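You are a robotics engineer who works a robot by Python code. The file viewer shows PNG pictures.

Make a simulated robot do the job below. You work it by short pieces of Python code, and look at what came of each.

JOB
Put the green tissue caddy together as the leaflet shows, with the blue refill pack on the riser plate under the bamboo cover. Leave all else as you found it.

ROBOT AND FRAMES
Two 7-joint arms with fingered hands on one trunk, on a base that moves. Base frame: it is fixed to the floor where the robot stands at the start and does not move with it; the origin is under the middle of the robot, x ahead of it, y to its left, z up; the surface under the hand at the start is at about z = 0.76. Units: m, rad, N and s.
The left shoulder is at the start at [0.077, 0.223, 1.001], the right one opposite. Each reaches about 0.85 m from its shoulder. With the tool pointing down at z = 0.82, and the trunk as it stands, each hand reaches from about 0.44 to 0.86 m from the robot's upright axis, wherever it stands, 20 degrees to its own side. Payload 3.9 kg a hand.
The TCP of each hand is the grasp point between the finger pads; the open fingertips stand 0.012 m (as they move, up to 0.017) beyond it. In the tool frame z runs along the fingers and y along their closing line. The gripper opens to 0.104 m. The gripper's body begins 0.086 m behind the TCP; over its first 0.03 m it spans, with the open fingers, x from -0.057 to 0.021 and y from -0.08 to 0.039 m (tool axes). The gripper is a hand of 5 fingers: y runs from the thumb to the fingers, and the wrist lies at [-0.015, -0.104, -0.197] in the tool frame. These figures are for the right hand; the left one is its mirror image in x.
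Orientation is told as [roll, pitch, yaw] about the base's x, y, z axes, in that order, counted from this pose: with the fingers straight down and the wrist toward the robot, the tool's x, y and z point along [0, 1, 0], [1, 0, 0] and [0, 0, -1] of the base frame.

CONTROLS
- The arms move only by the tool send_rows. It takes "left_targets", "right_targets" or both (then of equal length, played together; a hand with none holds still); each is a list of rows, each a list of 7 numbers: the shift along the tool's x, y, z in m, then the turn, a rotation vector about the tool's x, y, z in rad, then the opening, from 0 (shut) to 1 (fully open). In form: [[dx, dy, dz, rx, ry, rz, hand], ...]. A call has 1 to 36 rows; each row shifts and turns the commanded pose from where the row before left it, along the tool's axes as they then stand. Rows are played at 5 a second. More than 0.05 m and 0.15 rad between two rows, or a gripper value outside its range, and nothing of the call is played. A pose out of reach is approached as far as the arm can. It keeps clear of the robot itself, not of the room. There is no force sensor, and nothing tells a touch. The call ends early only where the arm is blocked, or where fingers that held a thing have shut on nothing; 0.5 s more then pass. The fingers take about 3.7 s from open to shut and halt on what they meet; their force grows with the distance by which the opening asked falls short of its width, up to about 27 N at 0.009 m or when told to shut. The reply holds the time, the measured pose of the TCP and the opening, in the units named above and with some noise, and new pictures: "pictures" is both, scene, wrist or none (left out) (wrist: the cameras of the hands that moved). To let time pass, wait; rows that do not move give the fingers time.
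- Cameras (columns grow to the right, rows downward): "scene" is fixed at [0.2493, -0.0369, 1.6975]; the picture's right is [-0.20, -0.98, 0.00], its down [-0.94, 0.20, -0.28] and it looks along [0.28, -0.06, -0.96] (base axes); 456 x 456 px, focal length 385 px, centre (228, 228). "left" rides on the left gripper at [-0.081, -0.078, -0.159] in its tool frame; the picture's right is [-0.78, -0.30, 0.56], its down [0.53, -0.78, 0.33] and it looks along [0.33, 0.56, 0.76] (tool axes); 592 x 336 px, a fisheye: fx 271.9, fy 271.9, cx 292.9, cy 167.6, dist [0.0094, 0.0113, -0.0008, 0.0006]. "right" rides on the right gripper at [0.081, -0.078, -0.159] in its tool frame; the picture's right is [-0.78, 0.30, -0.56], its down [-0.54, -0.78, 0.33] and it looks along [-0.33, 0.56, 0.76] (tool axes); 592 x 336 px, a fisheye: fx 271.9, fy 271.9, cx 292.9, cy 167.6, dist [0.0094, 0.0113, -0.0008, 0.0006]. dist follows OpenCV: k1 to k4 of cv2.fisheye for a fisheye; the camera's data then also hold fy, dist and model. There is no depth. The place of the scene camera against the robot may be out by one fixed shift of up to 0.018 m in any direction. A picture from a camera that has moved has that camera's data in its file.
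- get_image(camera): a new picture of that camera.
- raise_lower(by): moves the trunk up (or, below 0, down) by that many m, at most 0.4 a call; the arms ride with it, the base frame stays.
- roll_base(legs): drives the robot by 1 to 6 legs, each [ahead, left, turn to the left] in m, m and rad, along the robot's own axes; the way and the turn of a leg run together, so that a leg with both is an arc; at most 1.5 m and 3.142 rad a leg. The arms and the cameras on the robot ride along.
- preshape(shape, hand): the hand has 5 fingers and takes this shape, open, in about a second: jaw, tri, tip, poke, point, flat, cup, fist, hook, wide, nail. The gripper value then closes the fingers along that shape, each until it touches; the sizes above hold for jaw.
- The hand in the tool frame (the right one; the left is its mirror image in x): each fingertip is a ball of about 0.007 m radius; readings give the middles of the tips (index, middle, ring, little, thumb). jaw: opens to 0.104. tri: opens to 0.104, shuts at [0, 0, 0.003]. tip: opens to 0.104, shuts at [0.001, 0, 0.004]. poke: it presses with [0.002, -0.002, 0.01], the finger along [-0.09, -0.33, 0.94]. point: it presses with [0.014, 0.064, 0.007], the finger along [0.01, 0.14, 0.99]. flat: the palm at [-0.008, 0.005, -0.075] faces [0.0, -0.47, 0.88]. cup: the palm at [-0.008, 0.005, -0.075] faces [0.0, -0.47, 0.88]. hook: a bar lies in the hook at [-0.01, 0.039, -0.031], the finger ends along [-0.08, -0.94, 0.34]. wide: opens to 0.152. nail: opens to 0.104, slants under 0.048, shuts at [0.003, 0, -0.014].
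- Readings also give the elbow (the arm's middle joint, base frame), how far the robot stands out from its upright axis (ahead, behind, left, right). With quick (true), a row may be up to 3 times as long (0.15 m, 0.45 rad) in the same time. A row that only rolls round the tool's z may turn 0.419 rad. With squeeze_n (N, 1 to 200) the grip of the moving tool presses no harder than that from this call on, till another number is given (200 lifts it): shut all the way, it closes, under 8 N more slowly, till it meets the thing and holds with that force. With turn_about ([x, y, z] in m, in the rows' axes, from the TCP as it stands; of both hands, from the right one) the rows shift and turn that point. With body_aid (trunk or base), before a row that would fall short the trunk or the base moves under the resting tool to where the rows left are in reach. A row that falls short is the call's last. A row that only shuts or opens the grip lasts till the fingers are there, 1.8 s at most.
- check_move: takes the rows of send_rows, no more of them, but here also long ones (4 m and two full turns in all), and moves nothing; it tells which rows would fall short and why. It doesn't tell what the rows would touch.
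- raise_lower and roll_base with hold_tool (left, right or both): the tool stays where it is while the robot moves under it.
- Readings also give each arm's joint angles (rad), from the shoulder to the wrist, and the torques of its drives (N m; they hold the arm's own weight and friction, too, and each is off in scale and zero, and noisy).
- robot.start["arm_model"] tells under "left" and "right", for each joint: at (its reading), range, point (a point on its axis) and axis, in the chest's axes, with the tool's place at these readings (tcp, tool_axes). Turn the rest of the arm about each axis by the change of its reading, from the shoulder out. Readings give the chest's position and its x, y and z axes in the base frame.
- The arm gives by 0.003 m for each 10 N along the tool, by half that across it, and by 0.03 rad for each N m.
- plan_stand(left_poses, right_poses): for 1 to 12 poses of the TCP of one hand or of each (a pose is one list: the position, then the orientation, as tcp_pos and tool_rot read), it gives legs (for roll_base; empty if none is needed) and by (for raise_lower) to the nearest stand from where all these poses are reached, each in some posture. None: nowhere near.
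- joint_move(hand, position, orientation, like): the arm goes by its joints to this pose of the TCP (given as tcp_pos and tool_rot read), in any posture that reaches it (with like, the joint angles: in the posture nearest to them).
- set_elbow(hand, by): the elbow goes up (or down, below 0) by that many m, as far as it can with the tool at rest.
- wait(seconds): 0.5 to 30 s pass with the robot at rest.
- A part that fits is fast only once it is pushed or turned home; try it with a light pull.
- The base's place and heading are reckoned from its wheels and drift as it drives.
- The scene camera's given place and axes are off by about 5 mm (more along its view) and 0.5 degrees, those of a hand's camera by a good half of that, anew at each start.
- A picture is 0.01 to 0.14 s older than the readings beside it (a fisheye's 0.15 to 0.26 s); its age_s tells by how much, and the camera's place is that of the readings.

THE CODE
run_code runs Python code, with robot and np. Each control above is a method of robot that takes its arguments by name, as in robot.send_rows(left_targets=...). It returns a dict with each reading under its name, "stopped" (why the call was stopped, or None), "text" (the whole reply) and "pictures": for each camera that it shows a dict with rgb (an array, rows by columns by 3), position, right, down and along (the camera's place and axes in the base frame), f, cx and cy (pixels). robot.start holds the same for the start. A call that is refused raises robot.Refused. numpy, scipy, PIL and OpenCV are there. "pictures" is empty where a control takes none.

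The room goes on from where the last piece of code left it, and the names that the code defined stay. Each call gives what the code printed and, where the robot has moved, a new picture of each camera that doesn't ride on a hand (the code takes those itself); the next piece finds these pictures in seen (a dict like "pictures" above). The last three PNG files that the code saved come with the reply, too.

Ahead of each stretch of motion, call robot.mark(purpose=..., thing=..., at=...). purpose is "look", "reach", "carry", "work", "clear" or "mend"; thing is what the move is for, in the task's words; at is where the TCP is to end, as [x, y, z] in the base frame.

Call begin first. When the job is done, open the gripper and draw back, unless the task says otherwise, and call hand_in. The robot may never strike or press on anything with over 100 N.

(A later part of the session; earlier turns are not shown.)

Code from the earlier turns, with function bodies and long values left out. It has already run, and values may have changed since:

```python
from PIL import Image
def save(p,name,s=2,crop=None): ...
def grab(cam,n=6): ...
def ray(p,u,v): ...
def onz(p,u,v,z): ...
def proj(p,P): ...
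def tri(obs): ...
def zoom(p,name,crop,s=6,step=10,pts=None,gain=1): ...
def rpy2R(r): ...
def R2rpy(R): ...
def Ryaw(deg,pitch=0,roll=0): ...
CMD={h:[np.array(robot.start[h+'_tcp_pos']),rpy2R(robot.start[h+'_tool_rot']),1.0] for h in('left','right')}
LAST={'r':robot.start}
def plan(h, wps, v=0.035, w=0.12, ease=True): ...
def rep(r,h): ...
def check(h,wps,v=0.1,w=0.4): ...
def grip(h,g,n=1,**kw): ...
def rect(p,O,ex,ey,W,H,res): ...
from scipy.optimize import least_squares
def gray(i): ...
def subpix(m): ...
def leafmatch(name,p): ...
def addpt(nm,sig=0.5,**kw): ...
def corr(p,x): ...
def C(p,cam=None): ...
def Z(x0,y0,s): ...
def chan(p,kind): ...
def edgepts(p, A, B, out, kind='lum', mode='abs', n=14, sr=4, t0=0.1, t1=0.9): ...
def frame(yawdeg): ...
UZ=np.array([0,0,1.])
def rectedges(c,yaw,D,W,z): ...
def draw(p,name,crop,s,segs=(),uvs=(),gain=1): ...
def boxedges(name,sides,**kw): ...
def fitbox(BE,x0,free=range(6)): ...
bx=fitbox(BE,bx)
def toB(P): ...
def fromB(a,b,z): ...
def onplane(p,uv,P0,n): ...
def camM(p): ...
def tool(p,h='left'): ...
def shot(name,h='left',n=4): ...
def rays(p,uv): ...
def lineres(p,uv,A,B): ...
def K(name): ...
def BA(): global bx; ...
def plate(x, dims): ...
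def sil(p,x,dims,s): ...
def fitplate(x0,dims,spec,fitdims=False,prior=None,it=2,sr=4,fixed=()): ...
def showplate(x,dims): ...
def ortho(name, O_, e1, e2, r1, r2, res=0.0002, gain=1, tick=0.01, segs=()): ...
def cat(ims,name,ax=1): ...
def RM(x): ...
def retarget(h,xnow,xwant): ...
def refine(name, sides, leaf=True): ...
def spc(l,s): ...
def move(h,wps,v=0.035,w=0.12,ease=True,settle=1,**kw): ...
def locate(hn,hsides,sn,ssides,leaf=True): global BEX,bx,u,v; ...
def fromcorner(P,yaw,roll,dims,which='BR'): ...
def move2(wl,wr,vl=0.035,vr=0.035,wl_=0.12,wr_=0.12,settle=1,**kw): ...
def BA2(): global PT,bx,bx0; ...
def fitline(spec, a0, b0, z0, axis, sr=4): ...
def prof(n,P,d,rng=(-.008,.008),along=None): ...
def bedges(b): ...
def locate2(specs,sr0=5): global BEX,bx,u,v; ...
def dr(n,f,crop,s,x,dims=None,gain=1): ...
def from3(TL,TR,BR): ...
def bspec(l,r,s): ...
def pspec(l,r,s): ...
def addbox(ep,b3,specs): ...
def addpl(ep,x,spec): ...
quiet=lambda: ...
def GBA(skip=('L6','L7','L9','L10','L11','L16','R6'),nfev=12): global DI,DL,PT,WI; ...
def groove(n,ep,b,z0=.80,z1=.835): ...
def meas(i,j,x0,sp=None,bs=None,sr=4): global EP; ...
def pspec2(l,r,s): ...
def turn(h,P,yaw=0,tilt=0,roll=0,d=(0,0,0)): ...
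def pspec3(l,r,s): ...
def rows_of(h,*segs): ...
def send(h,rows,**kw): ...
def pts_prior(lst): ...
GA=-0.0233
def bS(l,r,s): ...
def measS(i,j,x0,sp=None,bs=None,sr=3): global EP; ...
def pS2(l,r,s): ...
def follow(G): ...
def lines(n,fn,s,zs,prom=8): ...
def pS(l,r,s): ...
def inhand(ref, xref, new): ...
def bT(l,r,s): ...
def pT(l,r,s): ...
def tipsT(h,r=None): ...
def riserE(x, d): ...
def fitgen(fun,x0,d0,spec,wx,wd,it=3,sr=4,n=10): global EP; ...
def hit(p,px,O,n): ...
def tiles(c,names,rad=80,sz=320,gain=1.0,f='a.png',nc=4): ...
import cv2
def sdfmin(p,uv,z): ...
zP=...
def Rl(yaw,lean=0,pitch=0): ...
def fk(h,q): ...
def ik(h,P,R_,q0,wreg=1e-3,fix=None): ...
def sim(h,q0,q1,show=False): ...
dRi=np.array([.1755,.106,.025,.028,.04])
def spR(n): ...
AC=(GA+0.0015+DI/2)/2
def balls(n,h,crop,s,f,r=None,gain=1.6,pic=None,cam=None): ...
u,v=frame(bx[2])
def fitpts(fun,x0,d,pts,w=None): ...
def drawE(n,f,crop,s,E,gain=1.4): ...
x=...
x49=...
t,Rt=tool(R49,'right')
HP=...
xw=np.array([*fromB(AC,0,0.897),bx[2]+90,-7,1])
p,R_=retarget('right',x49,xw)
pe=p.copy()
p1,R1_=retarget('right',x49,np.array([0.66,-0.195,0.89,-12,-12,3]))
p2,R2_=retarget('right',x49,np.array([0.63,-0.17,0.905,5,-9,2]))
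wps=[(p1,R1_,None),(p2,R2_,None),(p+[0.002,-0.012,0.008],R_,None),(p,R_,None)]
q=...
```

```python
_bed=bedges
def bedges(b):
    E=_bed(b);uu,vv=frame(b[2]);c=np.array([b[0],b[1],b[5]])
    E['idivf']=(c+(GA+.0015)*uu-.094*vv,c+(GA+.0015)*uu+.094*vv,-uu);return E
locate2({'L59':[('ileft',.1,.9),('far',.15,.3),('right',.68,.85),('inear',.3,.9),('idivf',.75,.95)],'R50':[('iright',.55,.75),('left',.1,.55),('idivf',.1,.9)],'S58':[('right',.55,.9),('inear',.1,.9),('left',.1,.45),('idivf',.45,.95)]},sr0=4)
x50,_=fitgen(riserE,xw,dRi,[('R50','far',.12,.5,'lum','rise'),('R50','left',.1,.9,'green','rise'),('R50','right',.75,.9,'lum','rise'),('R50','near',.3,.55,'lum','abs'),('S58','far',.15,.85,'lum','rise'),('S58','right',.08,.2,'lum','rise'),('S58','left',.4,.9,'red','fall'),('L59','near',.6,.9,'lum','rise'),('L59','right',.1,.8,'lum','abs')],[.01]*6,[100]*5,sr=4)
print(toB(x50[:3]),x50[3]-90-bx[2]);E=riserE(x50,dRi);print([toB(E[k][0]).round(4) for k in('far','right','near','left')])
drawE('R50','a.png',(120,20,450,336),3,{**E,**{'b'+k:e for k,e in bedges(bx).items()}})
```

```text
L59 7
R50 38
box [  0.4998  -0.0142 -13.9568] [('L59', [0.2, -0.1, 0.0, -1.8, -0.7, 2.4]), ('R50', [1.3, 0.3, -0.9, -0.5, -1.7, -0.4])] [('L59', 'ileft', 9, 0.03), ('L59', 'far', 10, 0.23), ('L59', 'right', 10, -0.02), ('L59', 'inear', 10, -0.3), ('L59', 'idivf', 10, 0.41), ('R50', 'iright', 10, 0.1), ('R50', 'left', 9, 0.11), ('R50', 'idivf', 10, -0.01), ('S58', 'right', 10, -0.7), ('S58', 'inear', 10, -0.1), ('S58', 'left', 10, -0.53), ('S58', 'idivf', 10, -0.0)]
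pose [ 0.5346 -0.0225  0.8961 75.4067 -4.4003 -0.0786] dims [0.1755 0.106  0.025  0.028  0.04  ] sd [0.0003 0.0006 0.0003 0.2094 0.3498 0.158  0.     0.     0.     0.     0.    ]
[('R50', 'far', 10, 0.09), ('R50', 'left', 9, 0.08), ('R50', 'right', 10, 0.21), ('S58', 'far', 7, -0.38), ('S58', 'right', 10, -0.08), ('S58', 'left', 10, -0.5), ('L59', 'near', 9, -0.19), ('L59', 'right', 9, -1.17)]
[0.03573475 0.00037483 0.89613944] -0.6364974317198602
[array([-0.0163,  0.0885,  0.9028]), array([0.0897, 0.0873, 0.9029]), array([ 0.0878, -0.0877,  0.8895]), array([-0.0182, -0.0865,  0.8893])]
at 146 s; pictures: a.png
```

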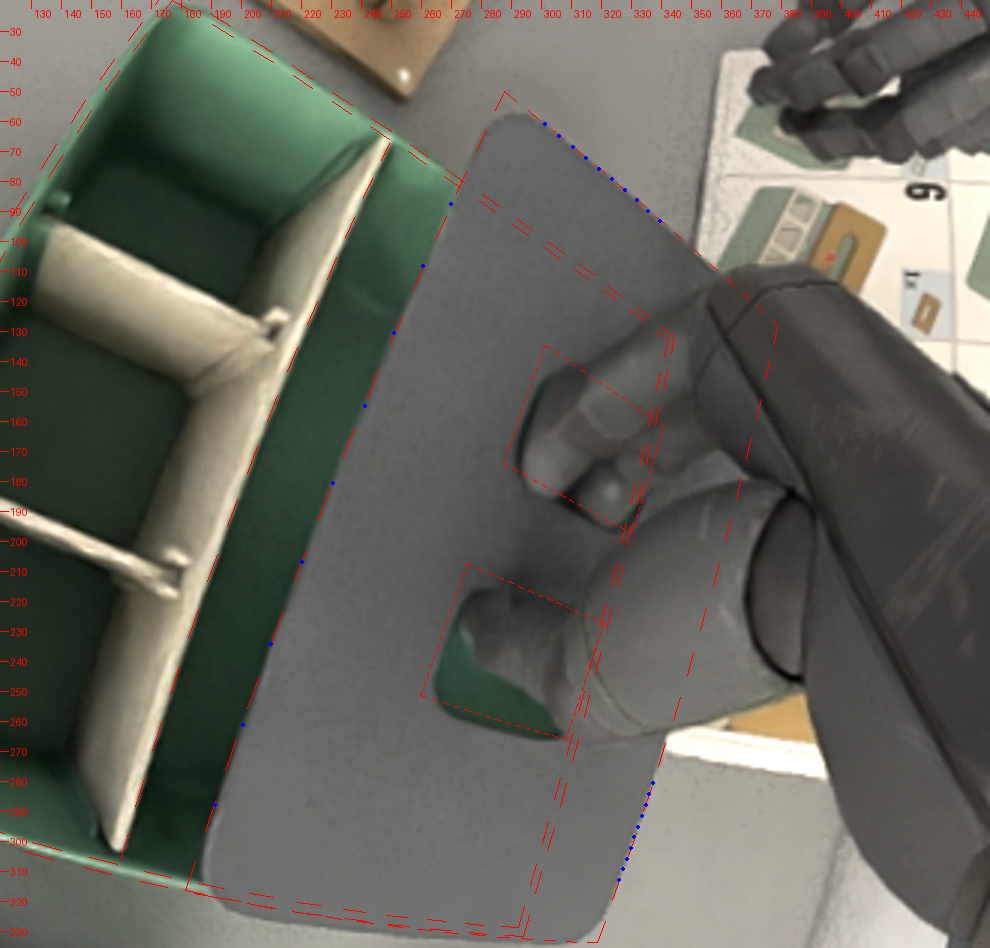

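```python
xw=np.array([*fromB(AC,0,0.880),bx[2]+90,x50[4],x50[5]])
p,R_=retarget('right',x50,xw)
move('right',[(p,R_,None),(p-[0,0,0.04],None,None)],v=0.009,settle=1)
xw[2]-=0.04
shot('R51','right');shot('L60');shot('S59','scene');print(LAST['r']['right_fingertips']);EP=[]
drawE('R51','a.png',(120,20,450,336),3,riserE(xw,dRi));drawE('L60','b.png',(200,0,450,190),5,riserE(xw,dRi));drawE('S59','c.png',(140,160,270,290),7,riserE(xw,dRi))
```

```text
right t 147.6 pos [0.5311, -0.0299, 0.8221] rot [-8.7  9.3 66.3] w 0.007 err mm [ 0.1  0.2 -1.1] stopped None
   q [1.672, 0.496, -1.292, 1.768, 1.325, -1.33, 0.026] tau [15.93, -0.66, 7.66, 0.98, -0.32, 0.81, -0.05] elbow [0.3746, -0.3607, 0.969]
R51 tcp [ 0.5308 -0.0305  0.8212] rpy [-8.83  9.44 66.25] err mm [-0.3 -0.4 -2. ] deg [-0.13  0.02  0.12]
L60 tcp [0.6245 0.1532 0.9024] rpy [  -0.03   -5.05 -103.61] err mm [0.6 1.8 2.4] deg [-0.04  0.04  0.02]
[[0.0085, 0.0076, 0.0036], [-0.0087, 0.0042, 0.0], [-0.0243, -0.0039, -0.066], [-0.0366, -0.0043, -0.0696], [-0.0011, -0.0078, 0.0018]]
at 148 s; pictures: scene, a.png, b.png, c.png
```

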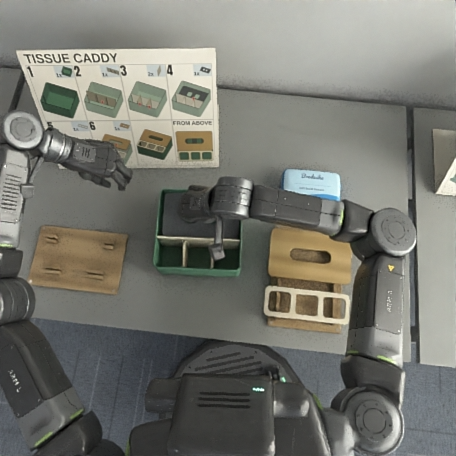

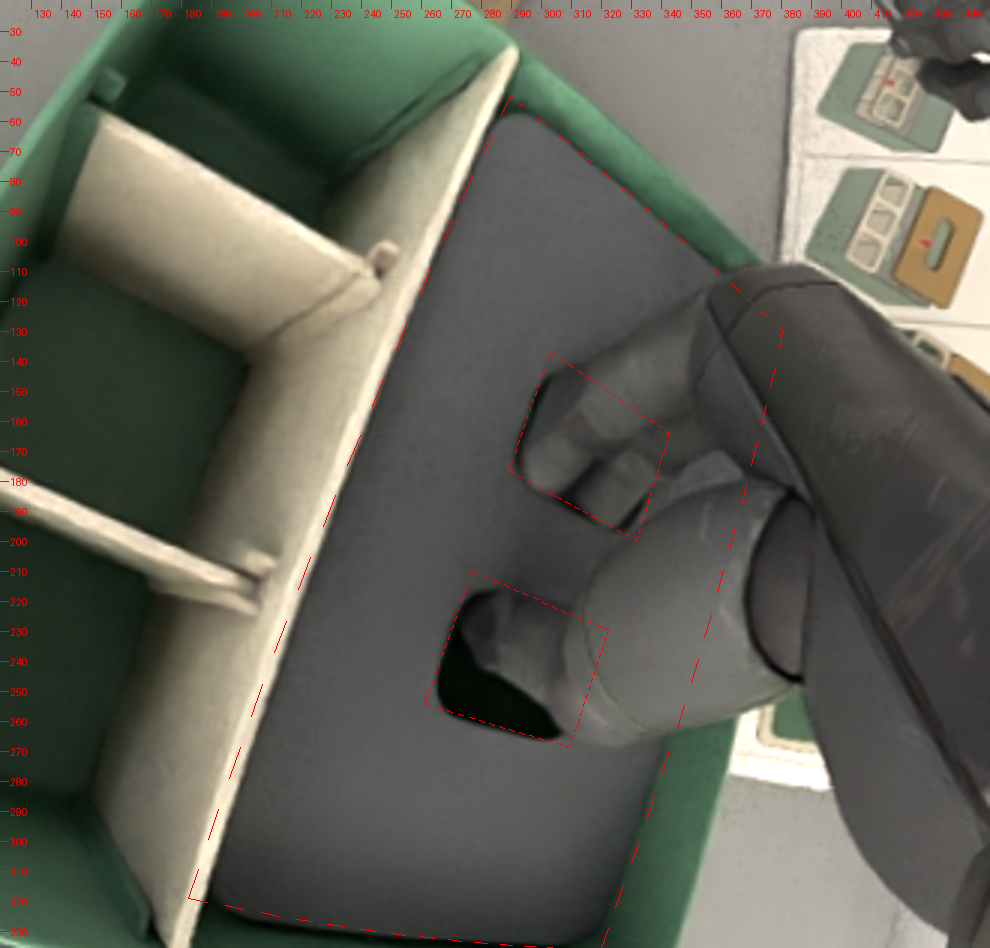

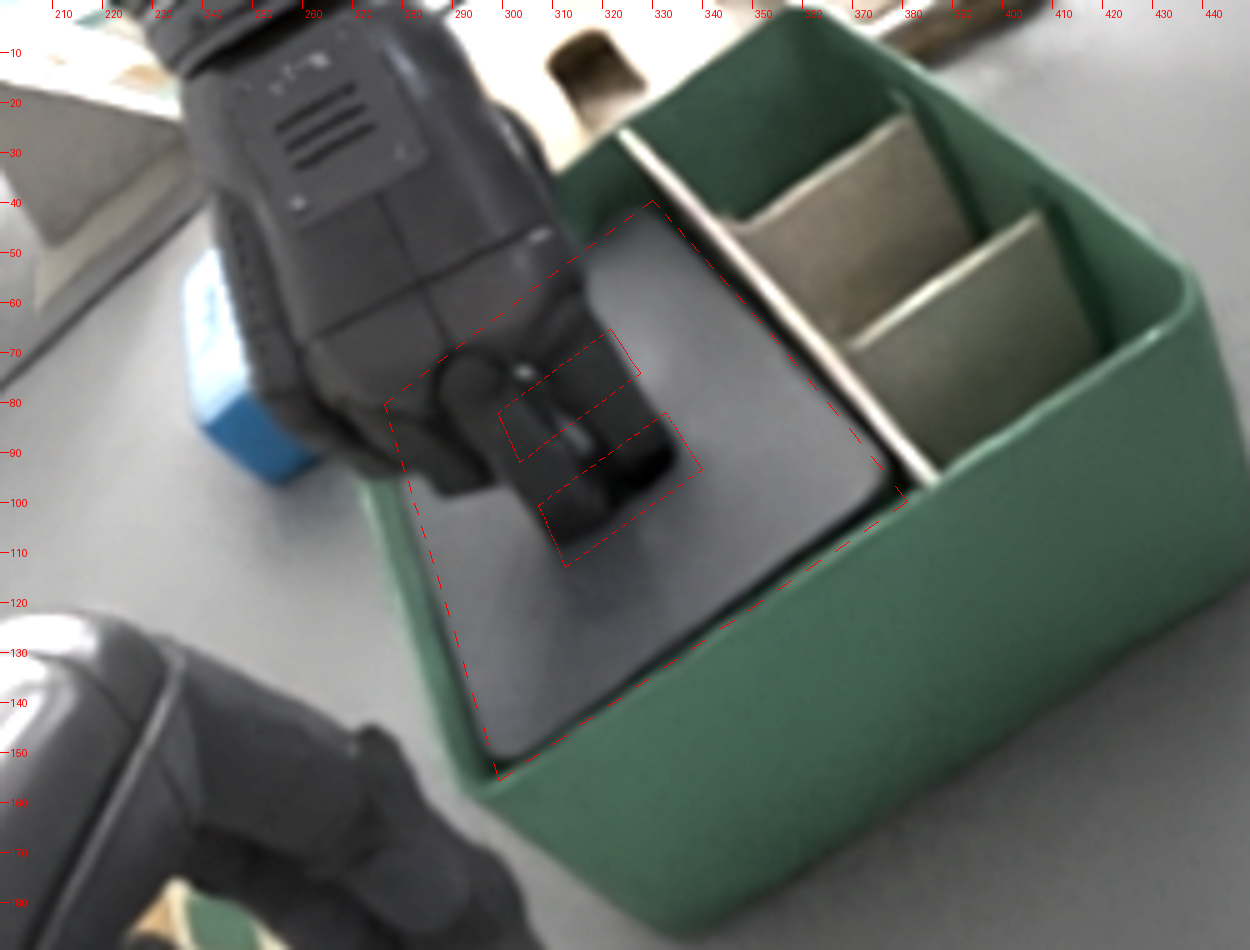

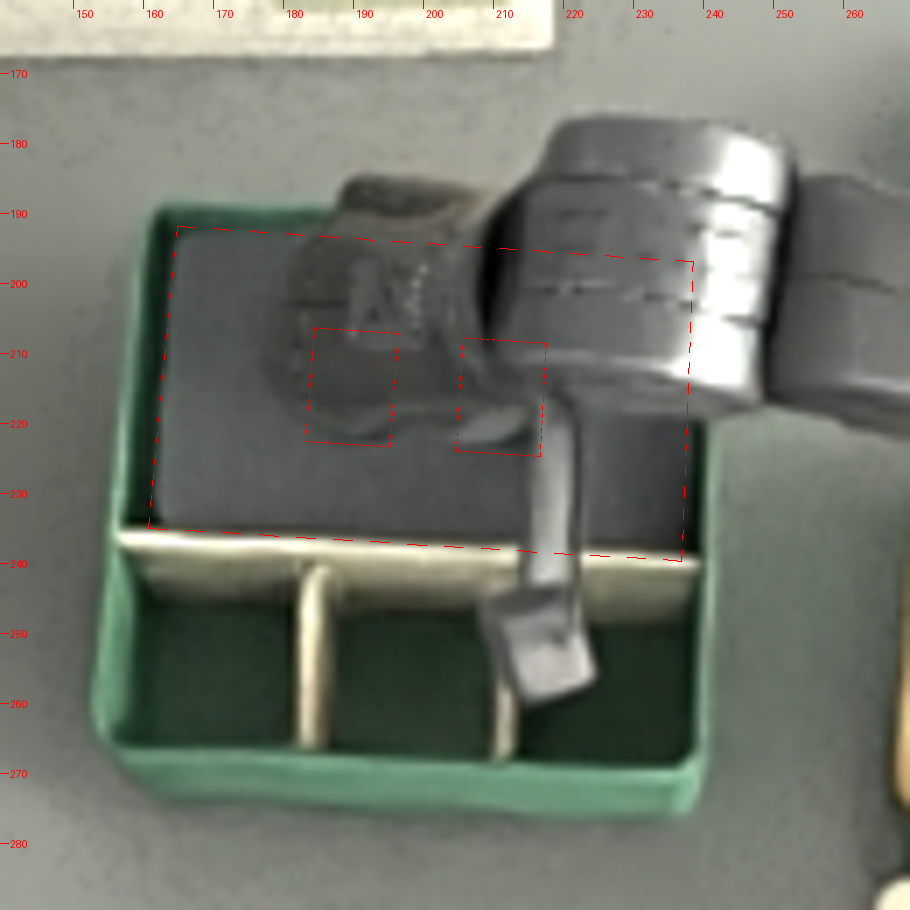

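```python
xn=xw.copy();xw=xn.copy();xw[4]-=4;xw[2]=0.799
p,R_=retarget('right',xn,xw);print(p,np.degrees(R2rpy(R_)));p[2]=0.780
move('right',[(p,R_,None)],v=0.009,settle=0)
shot('R52','right')
robot.mark(purpose='clear',thing='riser plate',at=[float(p[0]),float(p[1]),0.89])
r=send('right',[[0,0,0,0,0,0,g] for g in (0.1,0.15,0.21)]);CMD['right'][2]=0.21
shot('R53','right');shot('L61');shot('S60','scene');print(LAST['r']['right_fingertips']);EP=[]
xs=np.array([*fromB(AC,0,0.781),bx[2]+90,0,0])
drawE('R52','a.png',(120,20,450,336),3,riserE(xw,dRi),gain=1.8);drawE('R53','c.png',(120,20,450,336),3,riserE(xs,dRi),gain=1.8);drawE('L61','b.png',(200,0,450,190),5,riserE(xs,dRi),gain=1.8)
```

```text
[ 0.53133224 -0.02894288  0.78164807] [-8.10542418  5.36623467 66.2225733 ]
right t 149.3 pos [0.5297, -0.0293, 0.78] rot [-7.8  5.3 66.6] w 0.0056 err mm [-1.6 -0.4  0. ] stopped None
   q [1.578, 0.546, -1.321, 1.803, 1.251, -1.19, 0.023] tau [15.69, -0.1, 7.93, 1.71, -0.24, 0.82, -0.05] elbow [0.3576, -0.3754, 0.9424]
R52 tcp [ 0.53   -0.0291  0.7782] rpy [-7.92  5.39 66.48] err mm [-1.3 -0.1 -1.8] deg [0.05 0.18 0.24]
right t 151.3 pos [0.5307, -0.0292, 0.7806] rot [-7.8  5.2 66.6] w 0.0216 err mm [-0.6 -0.3  0.6] stopped None
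   q [1.578, 0.545, -1.319, 1.803, 1.253, -1.19, 0.024] tau [14.94, -0.46, 6.41, 1.09, -0.07, 0.67, -0.02] elbow [0.3625, -0.3779, 0.9403]
R53 tcp [ 0.5302 -0.0272  0.7796] rpy [-7.92  5.21 66.5 ] err mm [-1.2  1.7 -0.4] deg [0.22 0.11 0.26]
L61 tcp [0.6245 0.1531 0.9025] rpy [  -0.03   -5.04 -103.61] err mm [0.5 1.7 2.5] deg [-0.03  0.04  0.02]
[[0.0084, 0.0173, 0.0037], [-0.0089, 0.0209, 0.0049], [-0.0249, -0.0079, -0.0567], [-0.0368, -0.0075, -0.0625], [0.0004, -0.0186, 0.0028]]
at 151 s; pictures: scene, a.png, c.png, b.png
```

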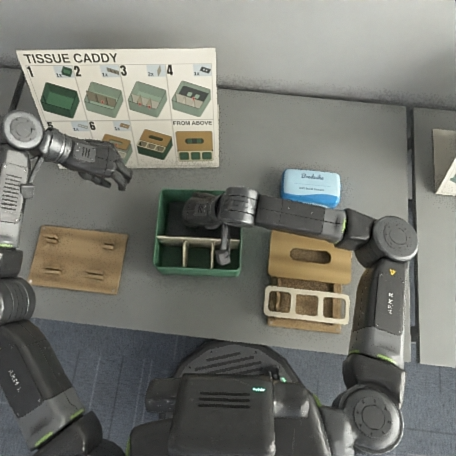

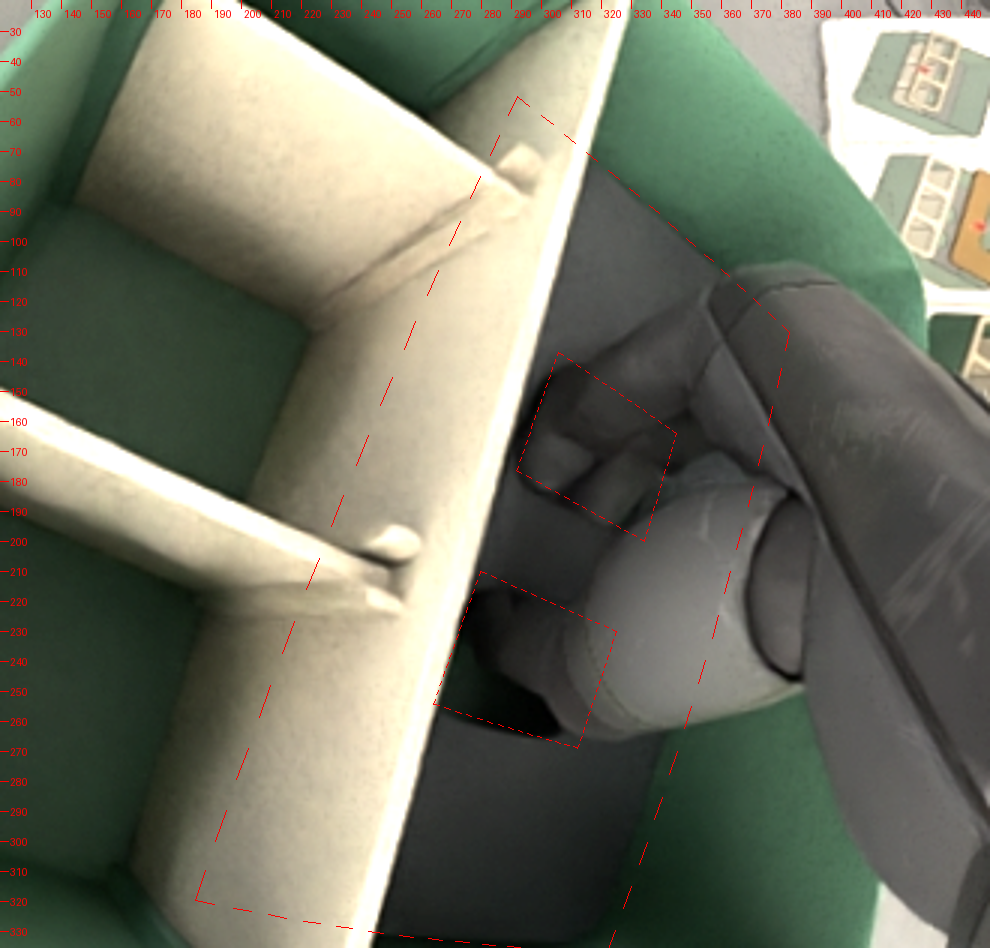

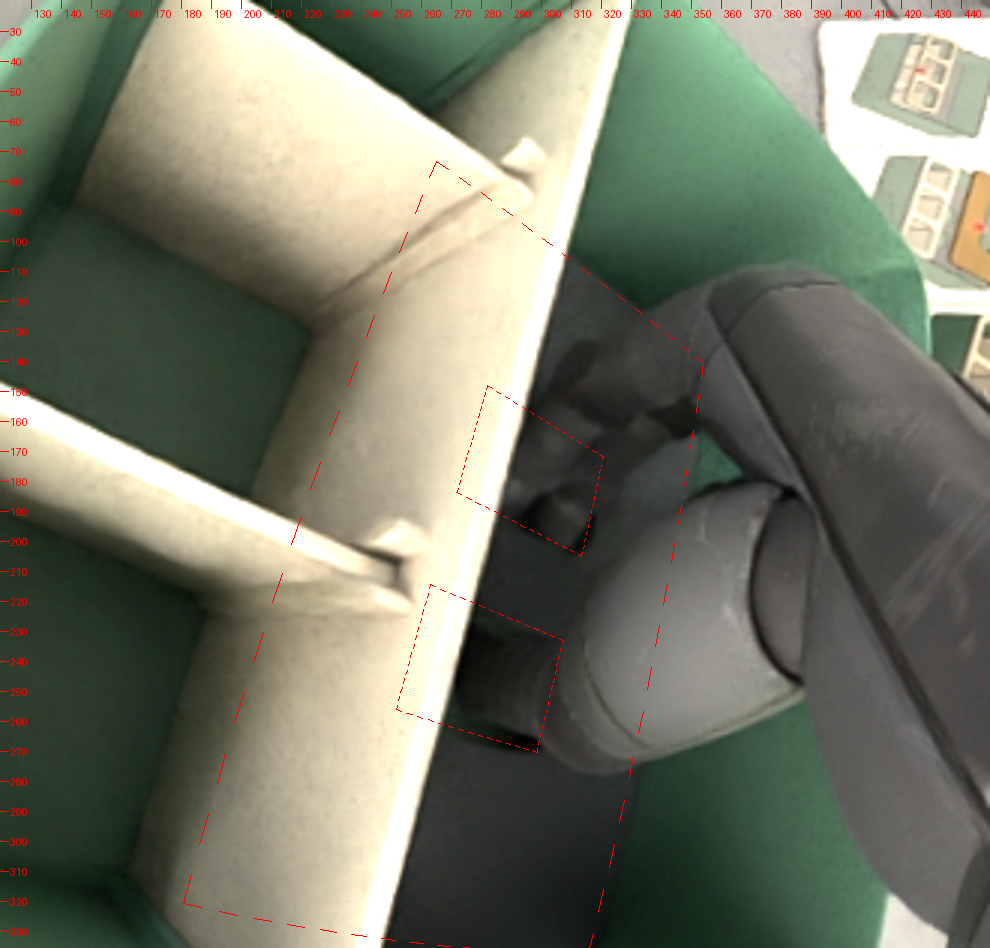

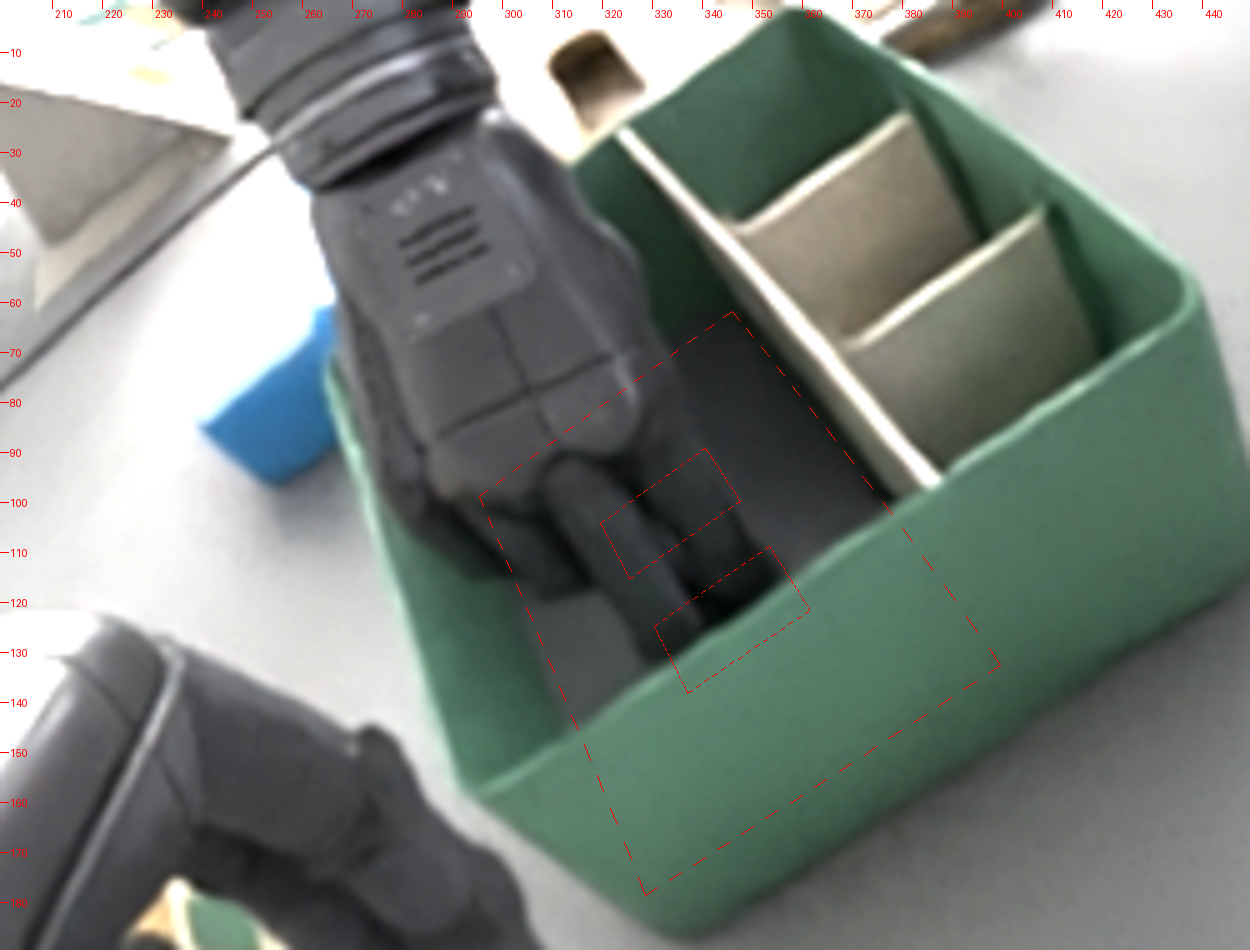

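```python
c0=CMD['right'][0].copy()
pa=c0+0.005*v+0.002*UZ;Ra=Rl(70,-7,3)
cPk=np.array([0.566,-0.305,0.805])
check('right',[(pa+0.1*UZ,Ra,0.31),(cPk+0.05*UZ,Ryaw(-18),1),(cPk,None,None),(cPk+0.11*UZ,None,None),(fromB(AC,0,0.915),Ryaw(bx[2]),None),(fromB(AC,0,0.82),None,None)])
move('right',[(pa,Ra,0.32)],v=0.004,w=0.05,settle=1)
move('right',[(pa+0.025*UZ,None,None)],v=0.01,settle=0)
shot('R54','right');shot('L62');EP=[]
drawE('R54','c.png',(120,20,450,336),3,riserE(xs,dRi),gain=1.8);drawE('L62','b.png',(200,0,450,190),5,riserE(xs,dRi),gain=1.8)
```

```text
every row is in reach
right fingertips at the last pose, as now bent (base frame): [[0.553, -0.018, 0.816], [0.552, -0.036, 0.815], [0.52, -0.045, 0.877], [0.517, -0.057, 0.883], [0.516, -0.018, 0.817]]
right t 152.6 pos [0.5316, -0.0242, 0.7804] rot [-7.3  2.9 70.3] w 0.0332 err mm [-0.9 -0.1 -1.6] stopped None
   q [1.559, 0.555, -1.299, 1.789, 1.3, -1.148, -0.07] tau [16.11, -0.83, 7.18, 1.31, -0.11, 0.78, 0.0] elbow [0.3573, -0.3773, 0.9359]
right t 153.8 pos [0.5317, -0.0237, 0.8062] rot [-7.4  2.9 70.3] w 0.0327 err mm [-0.8  0.4 -0.8] stopped None
   q [1.599, 0.55, -1.272, 1.791, 1.339, -1.192, -0.063] tau [15.77, -0.96, 7.22, 0.99, -0.06, 0.72, -0.03] elbow [0.3625, -0.379, 0.9504]
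R54 tcp [ 0.5306 -0.024   0.8067] rpy [-7.32  3.04 70.12] err mm [-2.   0.1 -0.3] deg [-0.15 -0.29  0.14]
L62 tcp [0.6246 0.1532 0.9025] rpy [  -0.03   -5.05 -103.6 ] err mm [0.6 1.8 2.5] deg [-0.04  0.04  0.02]
at 154 s; pictures: scene, c.png, b.png
```

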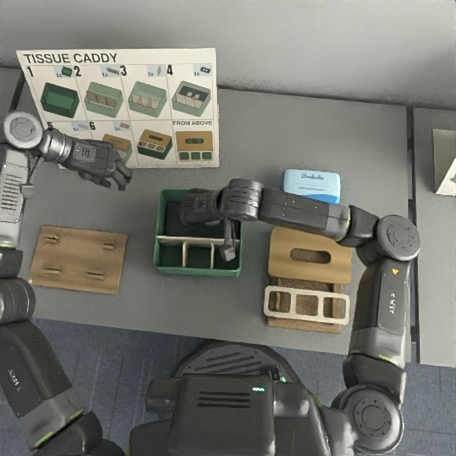

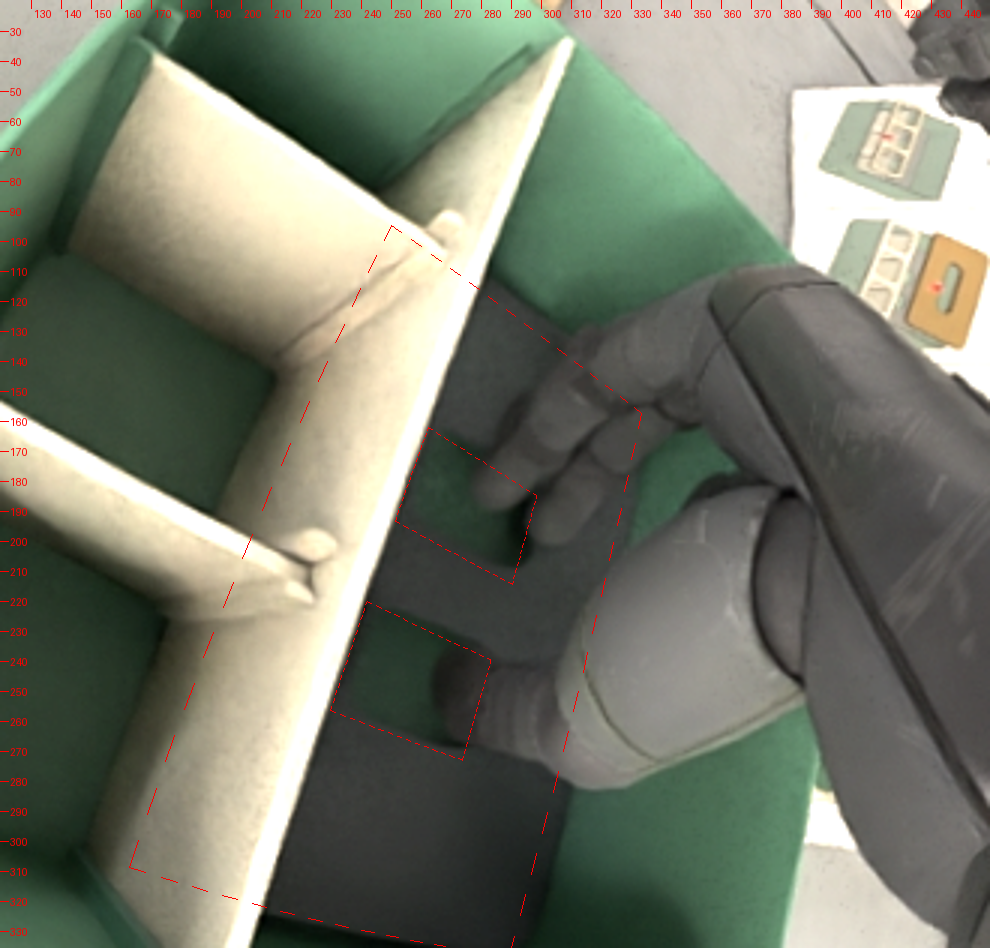

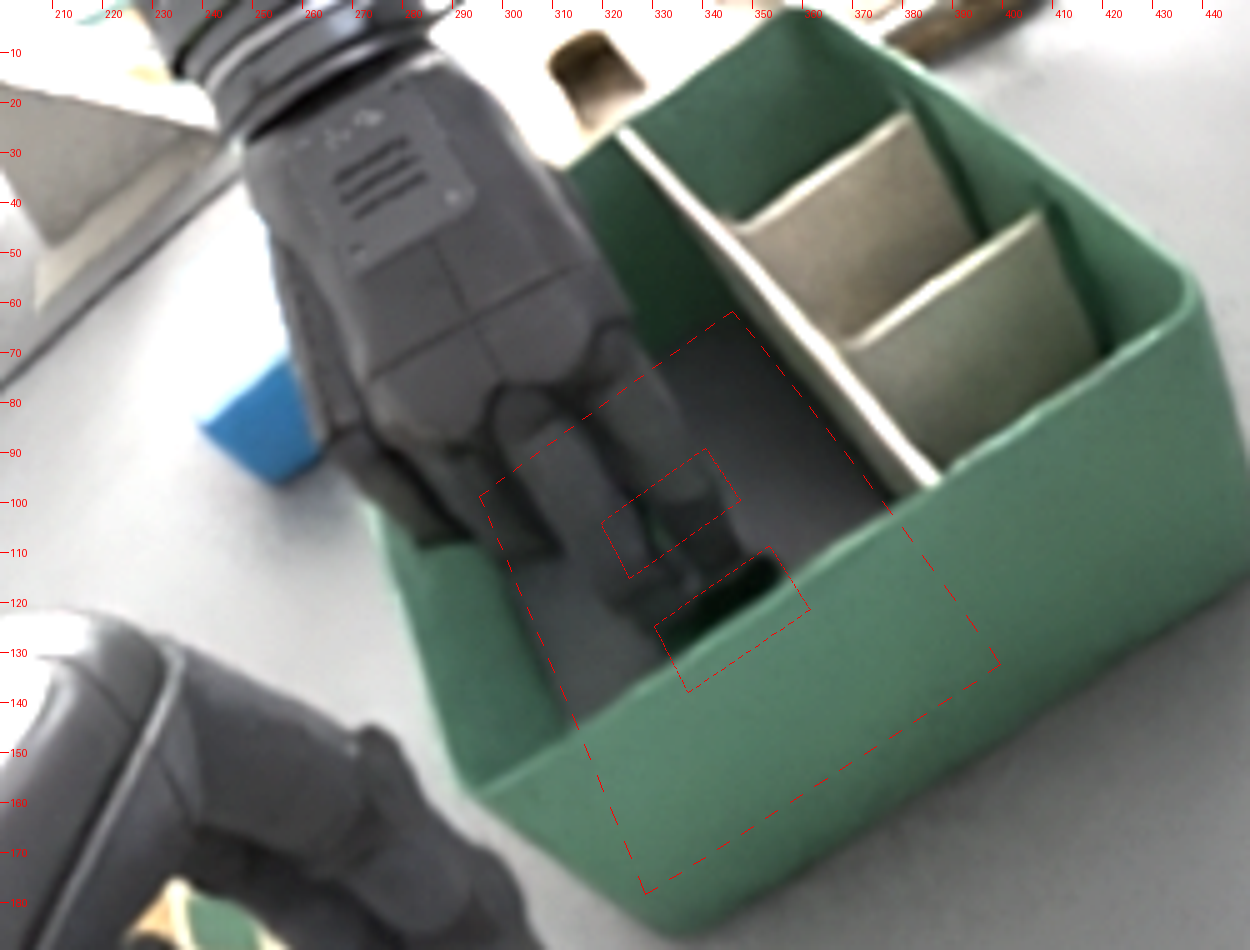

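```python
def packpts(n,z,tol,rad=None):
    p=K(n);q=proj(p,[z[0],z[1],(z[5]+z[7])/2]);x,y=int(q[0]),int(q[1]);rad=rad or (45 if n[0]=='S' else 130)
    H_,W_=p['rgb'].shape[:2];x0,y0,x1,y1=max(0,x-rad),max(0,y-rad),min(W_,x+rad),min(H_,y+rad)
    I=cv2.resize(p['rgb'][y0:y1,x0:x1].astype(np.float32),None,fx=4,fy=4,interpolation=cv2.INTER_CUBIC)
    br=I[...,2]-I[...,0];b0={'S':-6,'L':1,'R':-9}[n[0]]
    m=((br-b0>34)|(I[...,2]>(160 if n[0]=='L' else 150))&(br-b0>16)).astype(np.uint8)
    cs=np.vstack([c_[::10,0] for c_ in cv2.findContours(m,cv2.RETR_EXTERNAL,cv2.CHAIN_APPROX_NONE)[0] if cv2.contourArea(c_)>800])
    ok=(cs.min(1)>4)&(cs[:,0]<m.shape[1]-5)&(cs[:,1]<m.shape[0]-5);cs=cs[ok]
    uv=(cs+.5)/4-.5+[x0,y0];return uv[abs(sdfmin(p,uv,z))<tol]
def fitpack(z0,names,w=(0,0,0,30,30,30,30,30)):
    z=z0.copy();sc=np.array([.001,.001,.5,.001,.001,.001,.001,.001]);global EP
    for tol in(0.007,0.003):
        EP=[(n,'',packpts(n,z,tol)) for n in names];D={n:np.array([ray(K(n),*q) for q in uv]) for n,_,uv in EP}
        z=z0+sc*least_squares(lambda y:np.r_[np.concatenate([sdfmin(K(n),D[n],z0+y*sc)/.001 for n in D]),y*np.array(w)],(z-z0)/sc,loss='soft_l1').x
    print(z.round(4),[(n,len(D[n]),float(np.median(sdfmin(K(n),D[n],z)).round(4)),float(np.std(sdfmin(K(n),D[n],z)).round(4))) for n in D]);return z
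zP2=fitpack(zP,['S60','S54','L53'])
cPk=np.array([zP2[0],zP2[1],0.805])
robot.mark(purpose='reach',thing='blue refill pack',at=[float(x) for x in cPk])
c0=CMD['right'][0].copy()
move('right',[(c0+0.075*UZ,None,0.36),(c0+[0.005,-0.03,0.092],Rl(62,-6,2),0.5),(cPk+[-0.002,0.05,0.085],Ryaw(-8),1.0),(cPk+0.045*UZ,Ryaw(zP2[2]),1.0)],v=0.028,w=0.12,settle=0)
r=robot.preshape(shape='tip',hand='right');LAST['r']=r;rep(r,'right');print(r['right_fingertips'])
shot('R55','right');shot('L63');shot('S61','scene')
save(K('R55'),'a.png');balls('L63','right',(170,0,290,110),8,'b.png',pic=R55,gain=1.3);EP=[];drawE('L63','c.png',(200,0,450,190),5,riserE(xs,dRi),gain=1.8)
```

```text
[  0.5658  -0.3061 -16.6602   0.1469   0.0879   0.8207   0.0164   0.7647] [('S60', 51, -0.0009, 0.0009), ('S54', 37, -0.0002, 0.0012), ('L53', 31, -0.0006, 0.0011)]
right t 158.6 pos [0.5658, -0.3068, 0.8493] rot [  0.2  -0.1 -16.6] w 0.0954 err mm [-0.  -0.7 -0.7] stopped None
   q [1.667, 1.073, -1.237, 1.944, 0.997, -1.497, 1.105] tau [12.69, -0.14, 6.81, 0.04, -0.69, 0.32, -0.02] elbow [0.2482, -0.5039, 0.9836]
right t 159.6 pos [0.5658, -0.3066, 0.8493] rot [  0.2  -0.1 -16.6] w 0.0983 err mm [-0.  -0.5 -0.7] stopped None
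   q [1.667, 1.073, -1.237, 1.944, 0.997, -1.497, 1.105] tau [12.78, 0.64, 6.88, 0.28, -0.68, 0.46, -0.07] elbow [0.2482, -0.5039, 0.9836]
[[-0.0005, 0.0584, 0.0016], [-0.0095, -0.0024, -0.045], [-0.0249, -0.0076, -0.0556], [-0.0363, -0.0082, -0.062], [0.0003, -0.061, 0.0014]]
R55 tcp [ 0.5653 -0.3081  0.8485] rpy [  0.05  -0.04 -16.51] err mm [-0.5 -2.  -1.5] deg [ 0.04 -0.05  0.15]
L63 tcp [0.6235 0.1517 0.9009] rpy [  -0.02   -5.02 -103.58] err mm [-0.5  0.3  0.9] deg [-0.01  0.02  0.05]
at 160 s; pictures: scene, a.png, b.png, c.png
```

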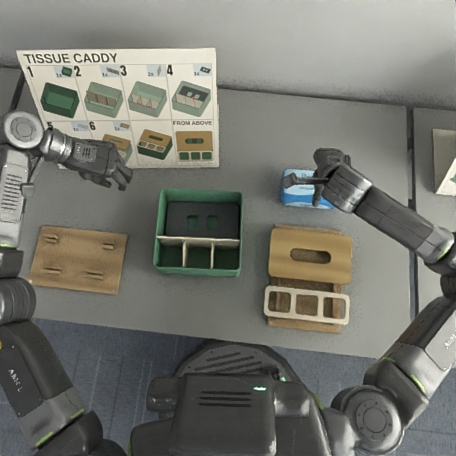

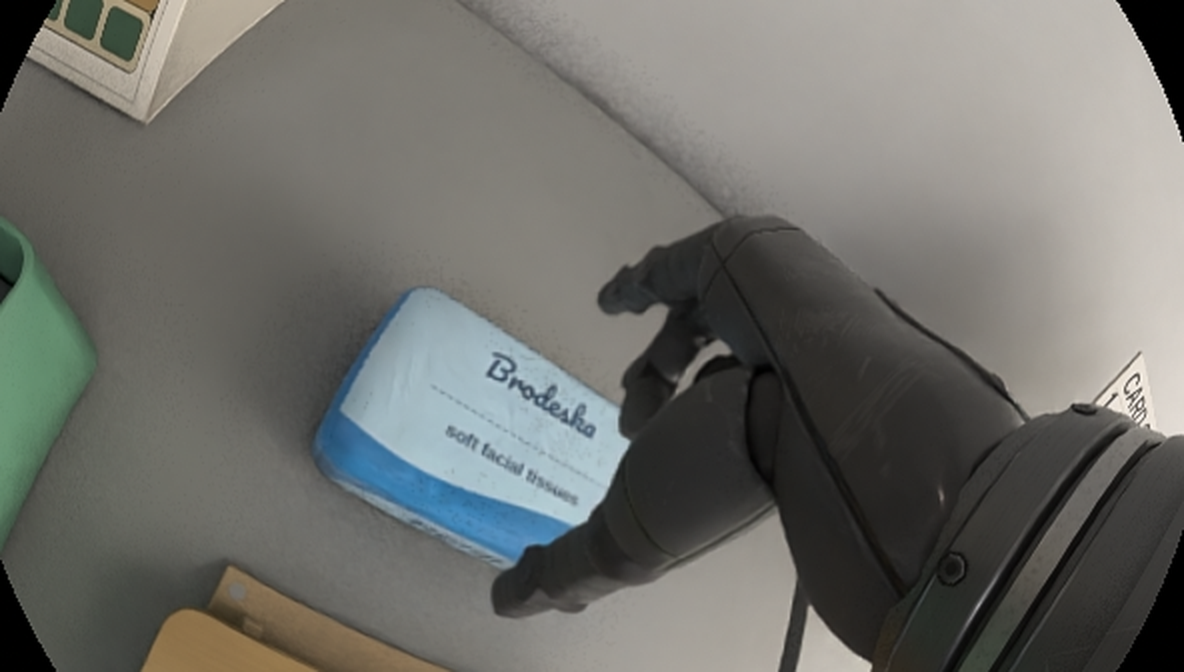

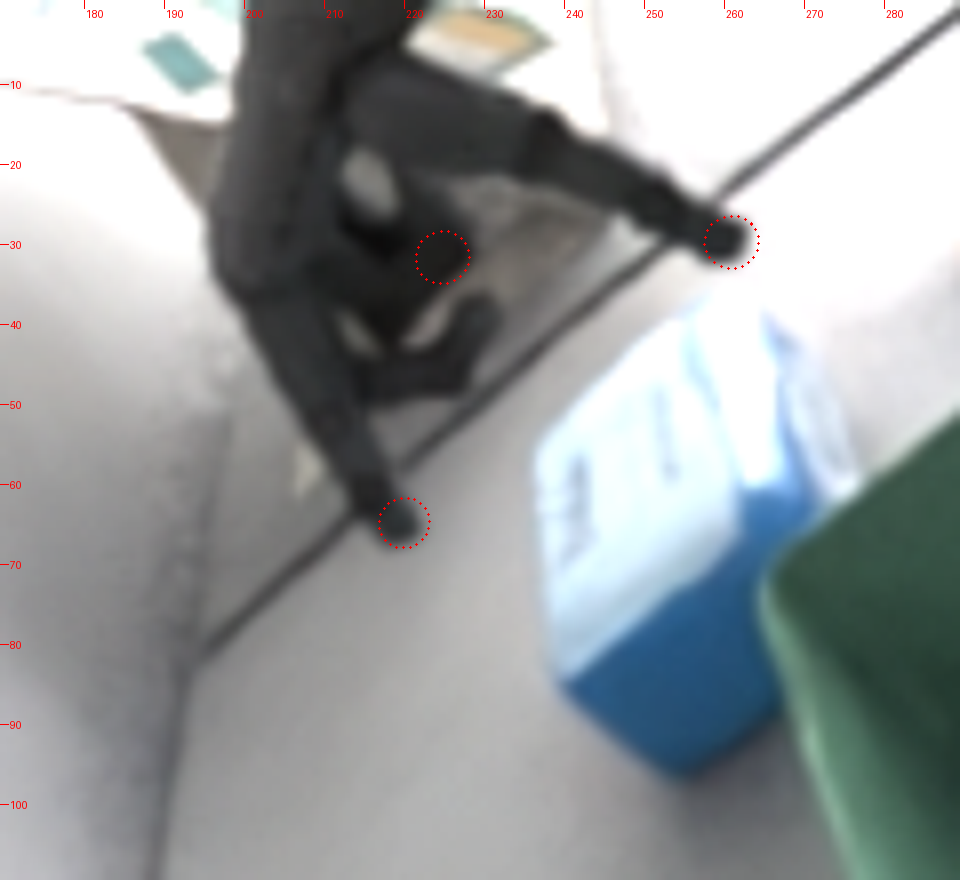

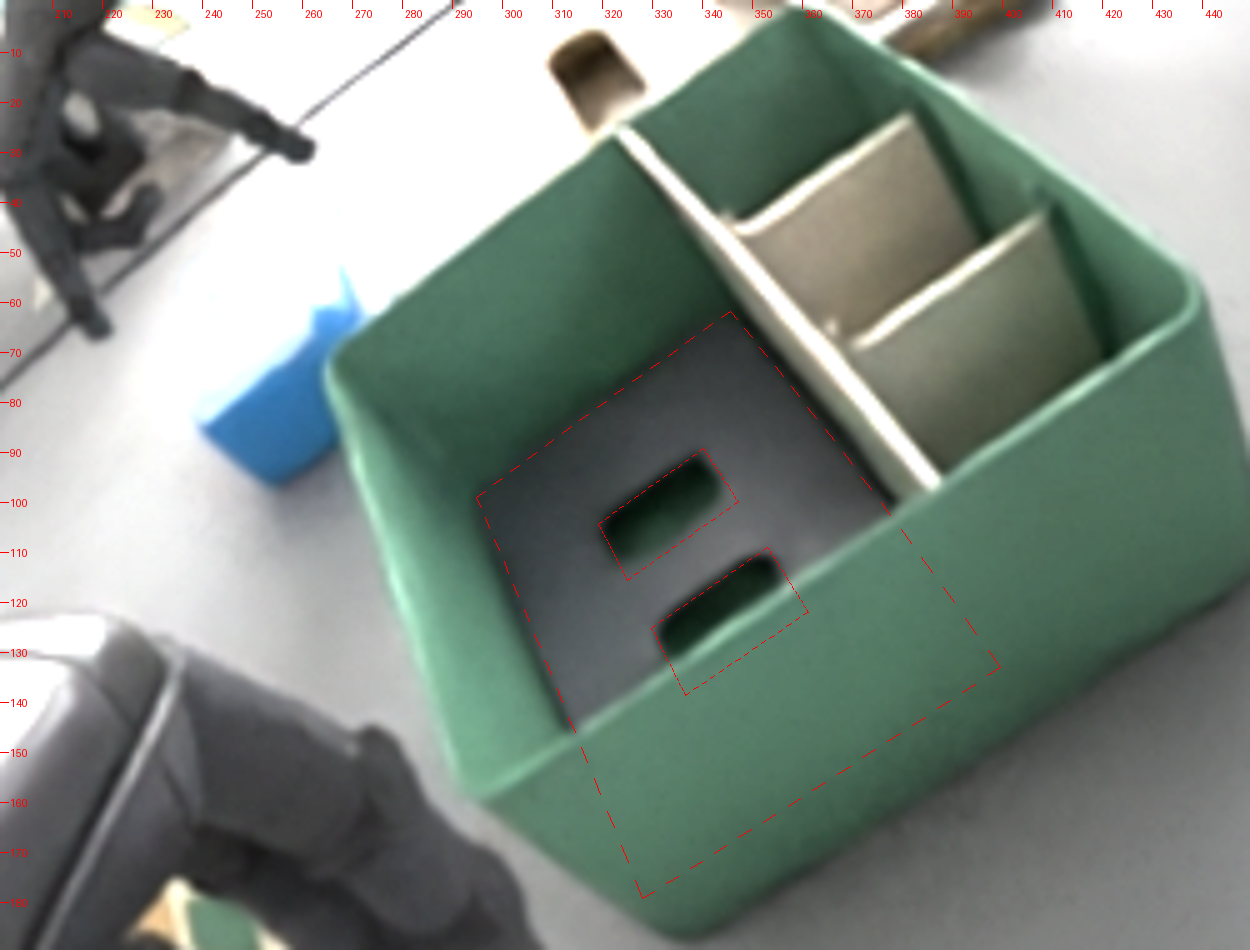

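```python
zP3=fitpack(zP2,['S60','S54','L53','R55'],w=(0,0,0,1,1,3,1,3))
t,Rt=tool(R55,'right')
Image.fromarray(ortho('L63',t,-Rt[:,1],-Rt[:,2],(-.08,.08),(-.02,.1),res=0.0002,gain=1.3)).save('b.png')
eu,ev=frame(zP3[2]);c=np.array([*zP3[:2],0.821])
cat([ortho(n,c,-ev,eu,(-.09,.09),(-.07,.06),res=0.00025,gain=1.0,tick=0.01) for n in ['R55','S60']],'a.png')
```

```text
[  0.5673  -0.3083 -17.0762   0.1453   0.0854   0.8179   0.0166   0.764 ] [('S60', 54, 0.0002, 0.0011), ('S54', 26, 0.0016, 0.0013), ('L53', 38, 0.0008, 0.0012), ('R55', 125, -0.0003, 0.0007)]
at 160 s; pictures: b.png, a.png
```

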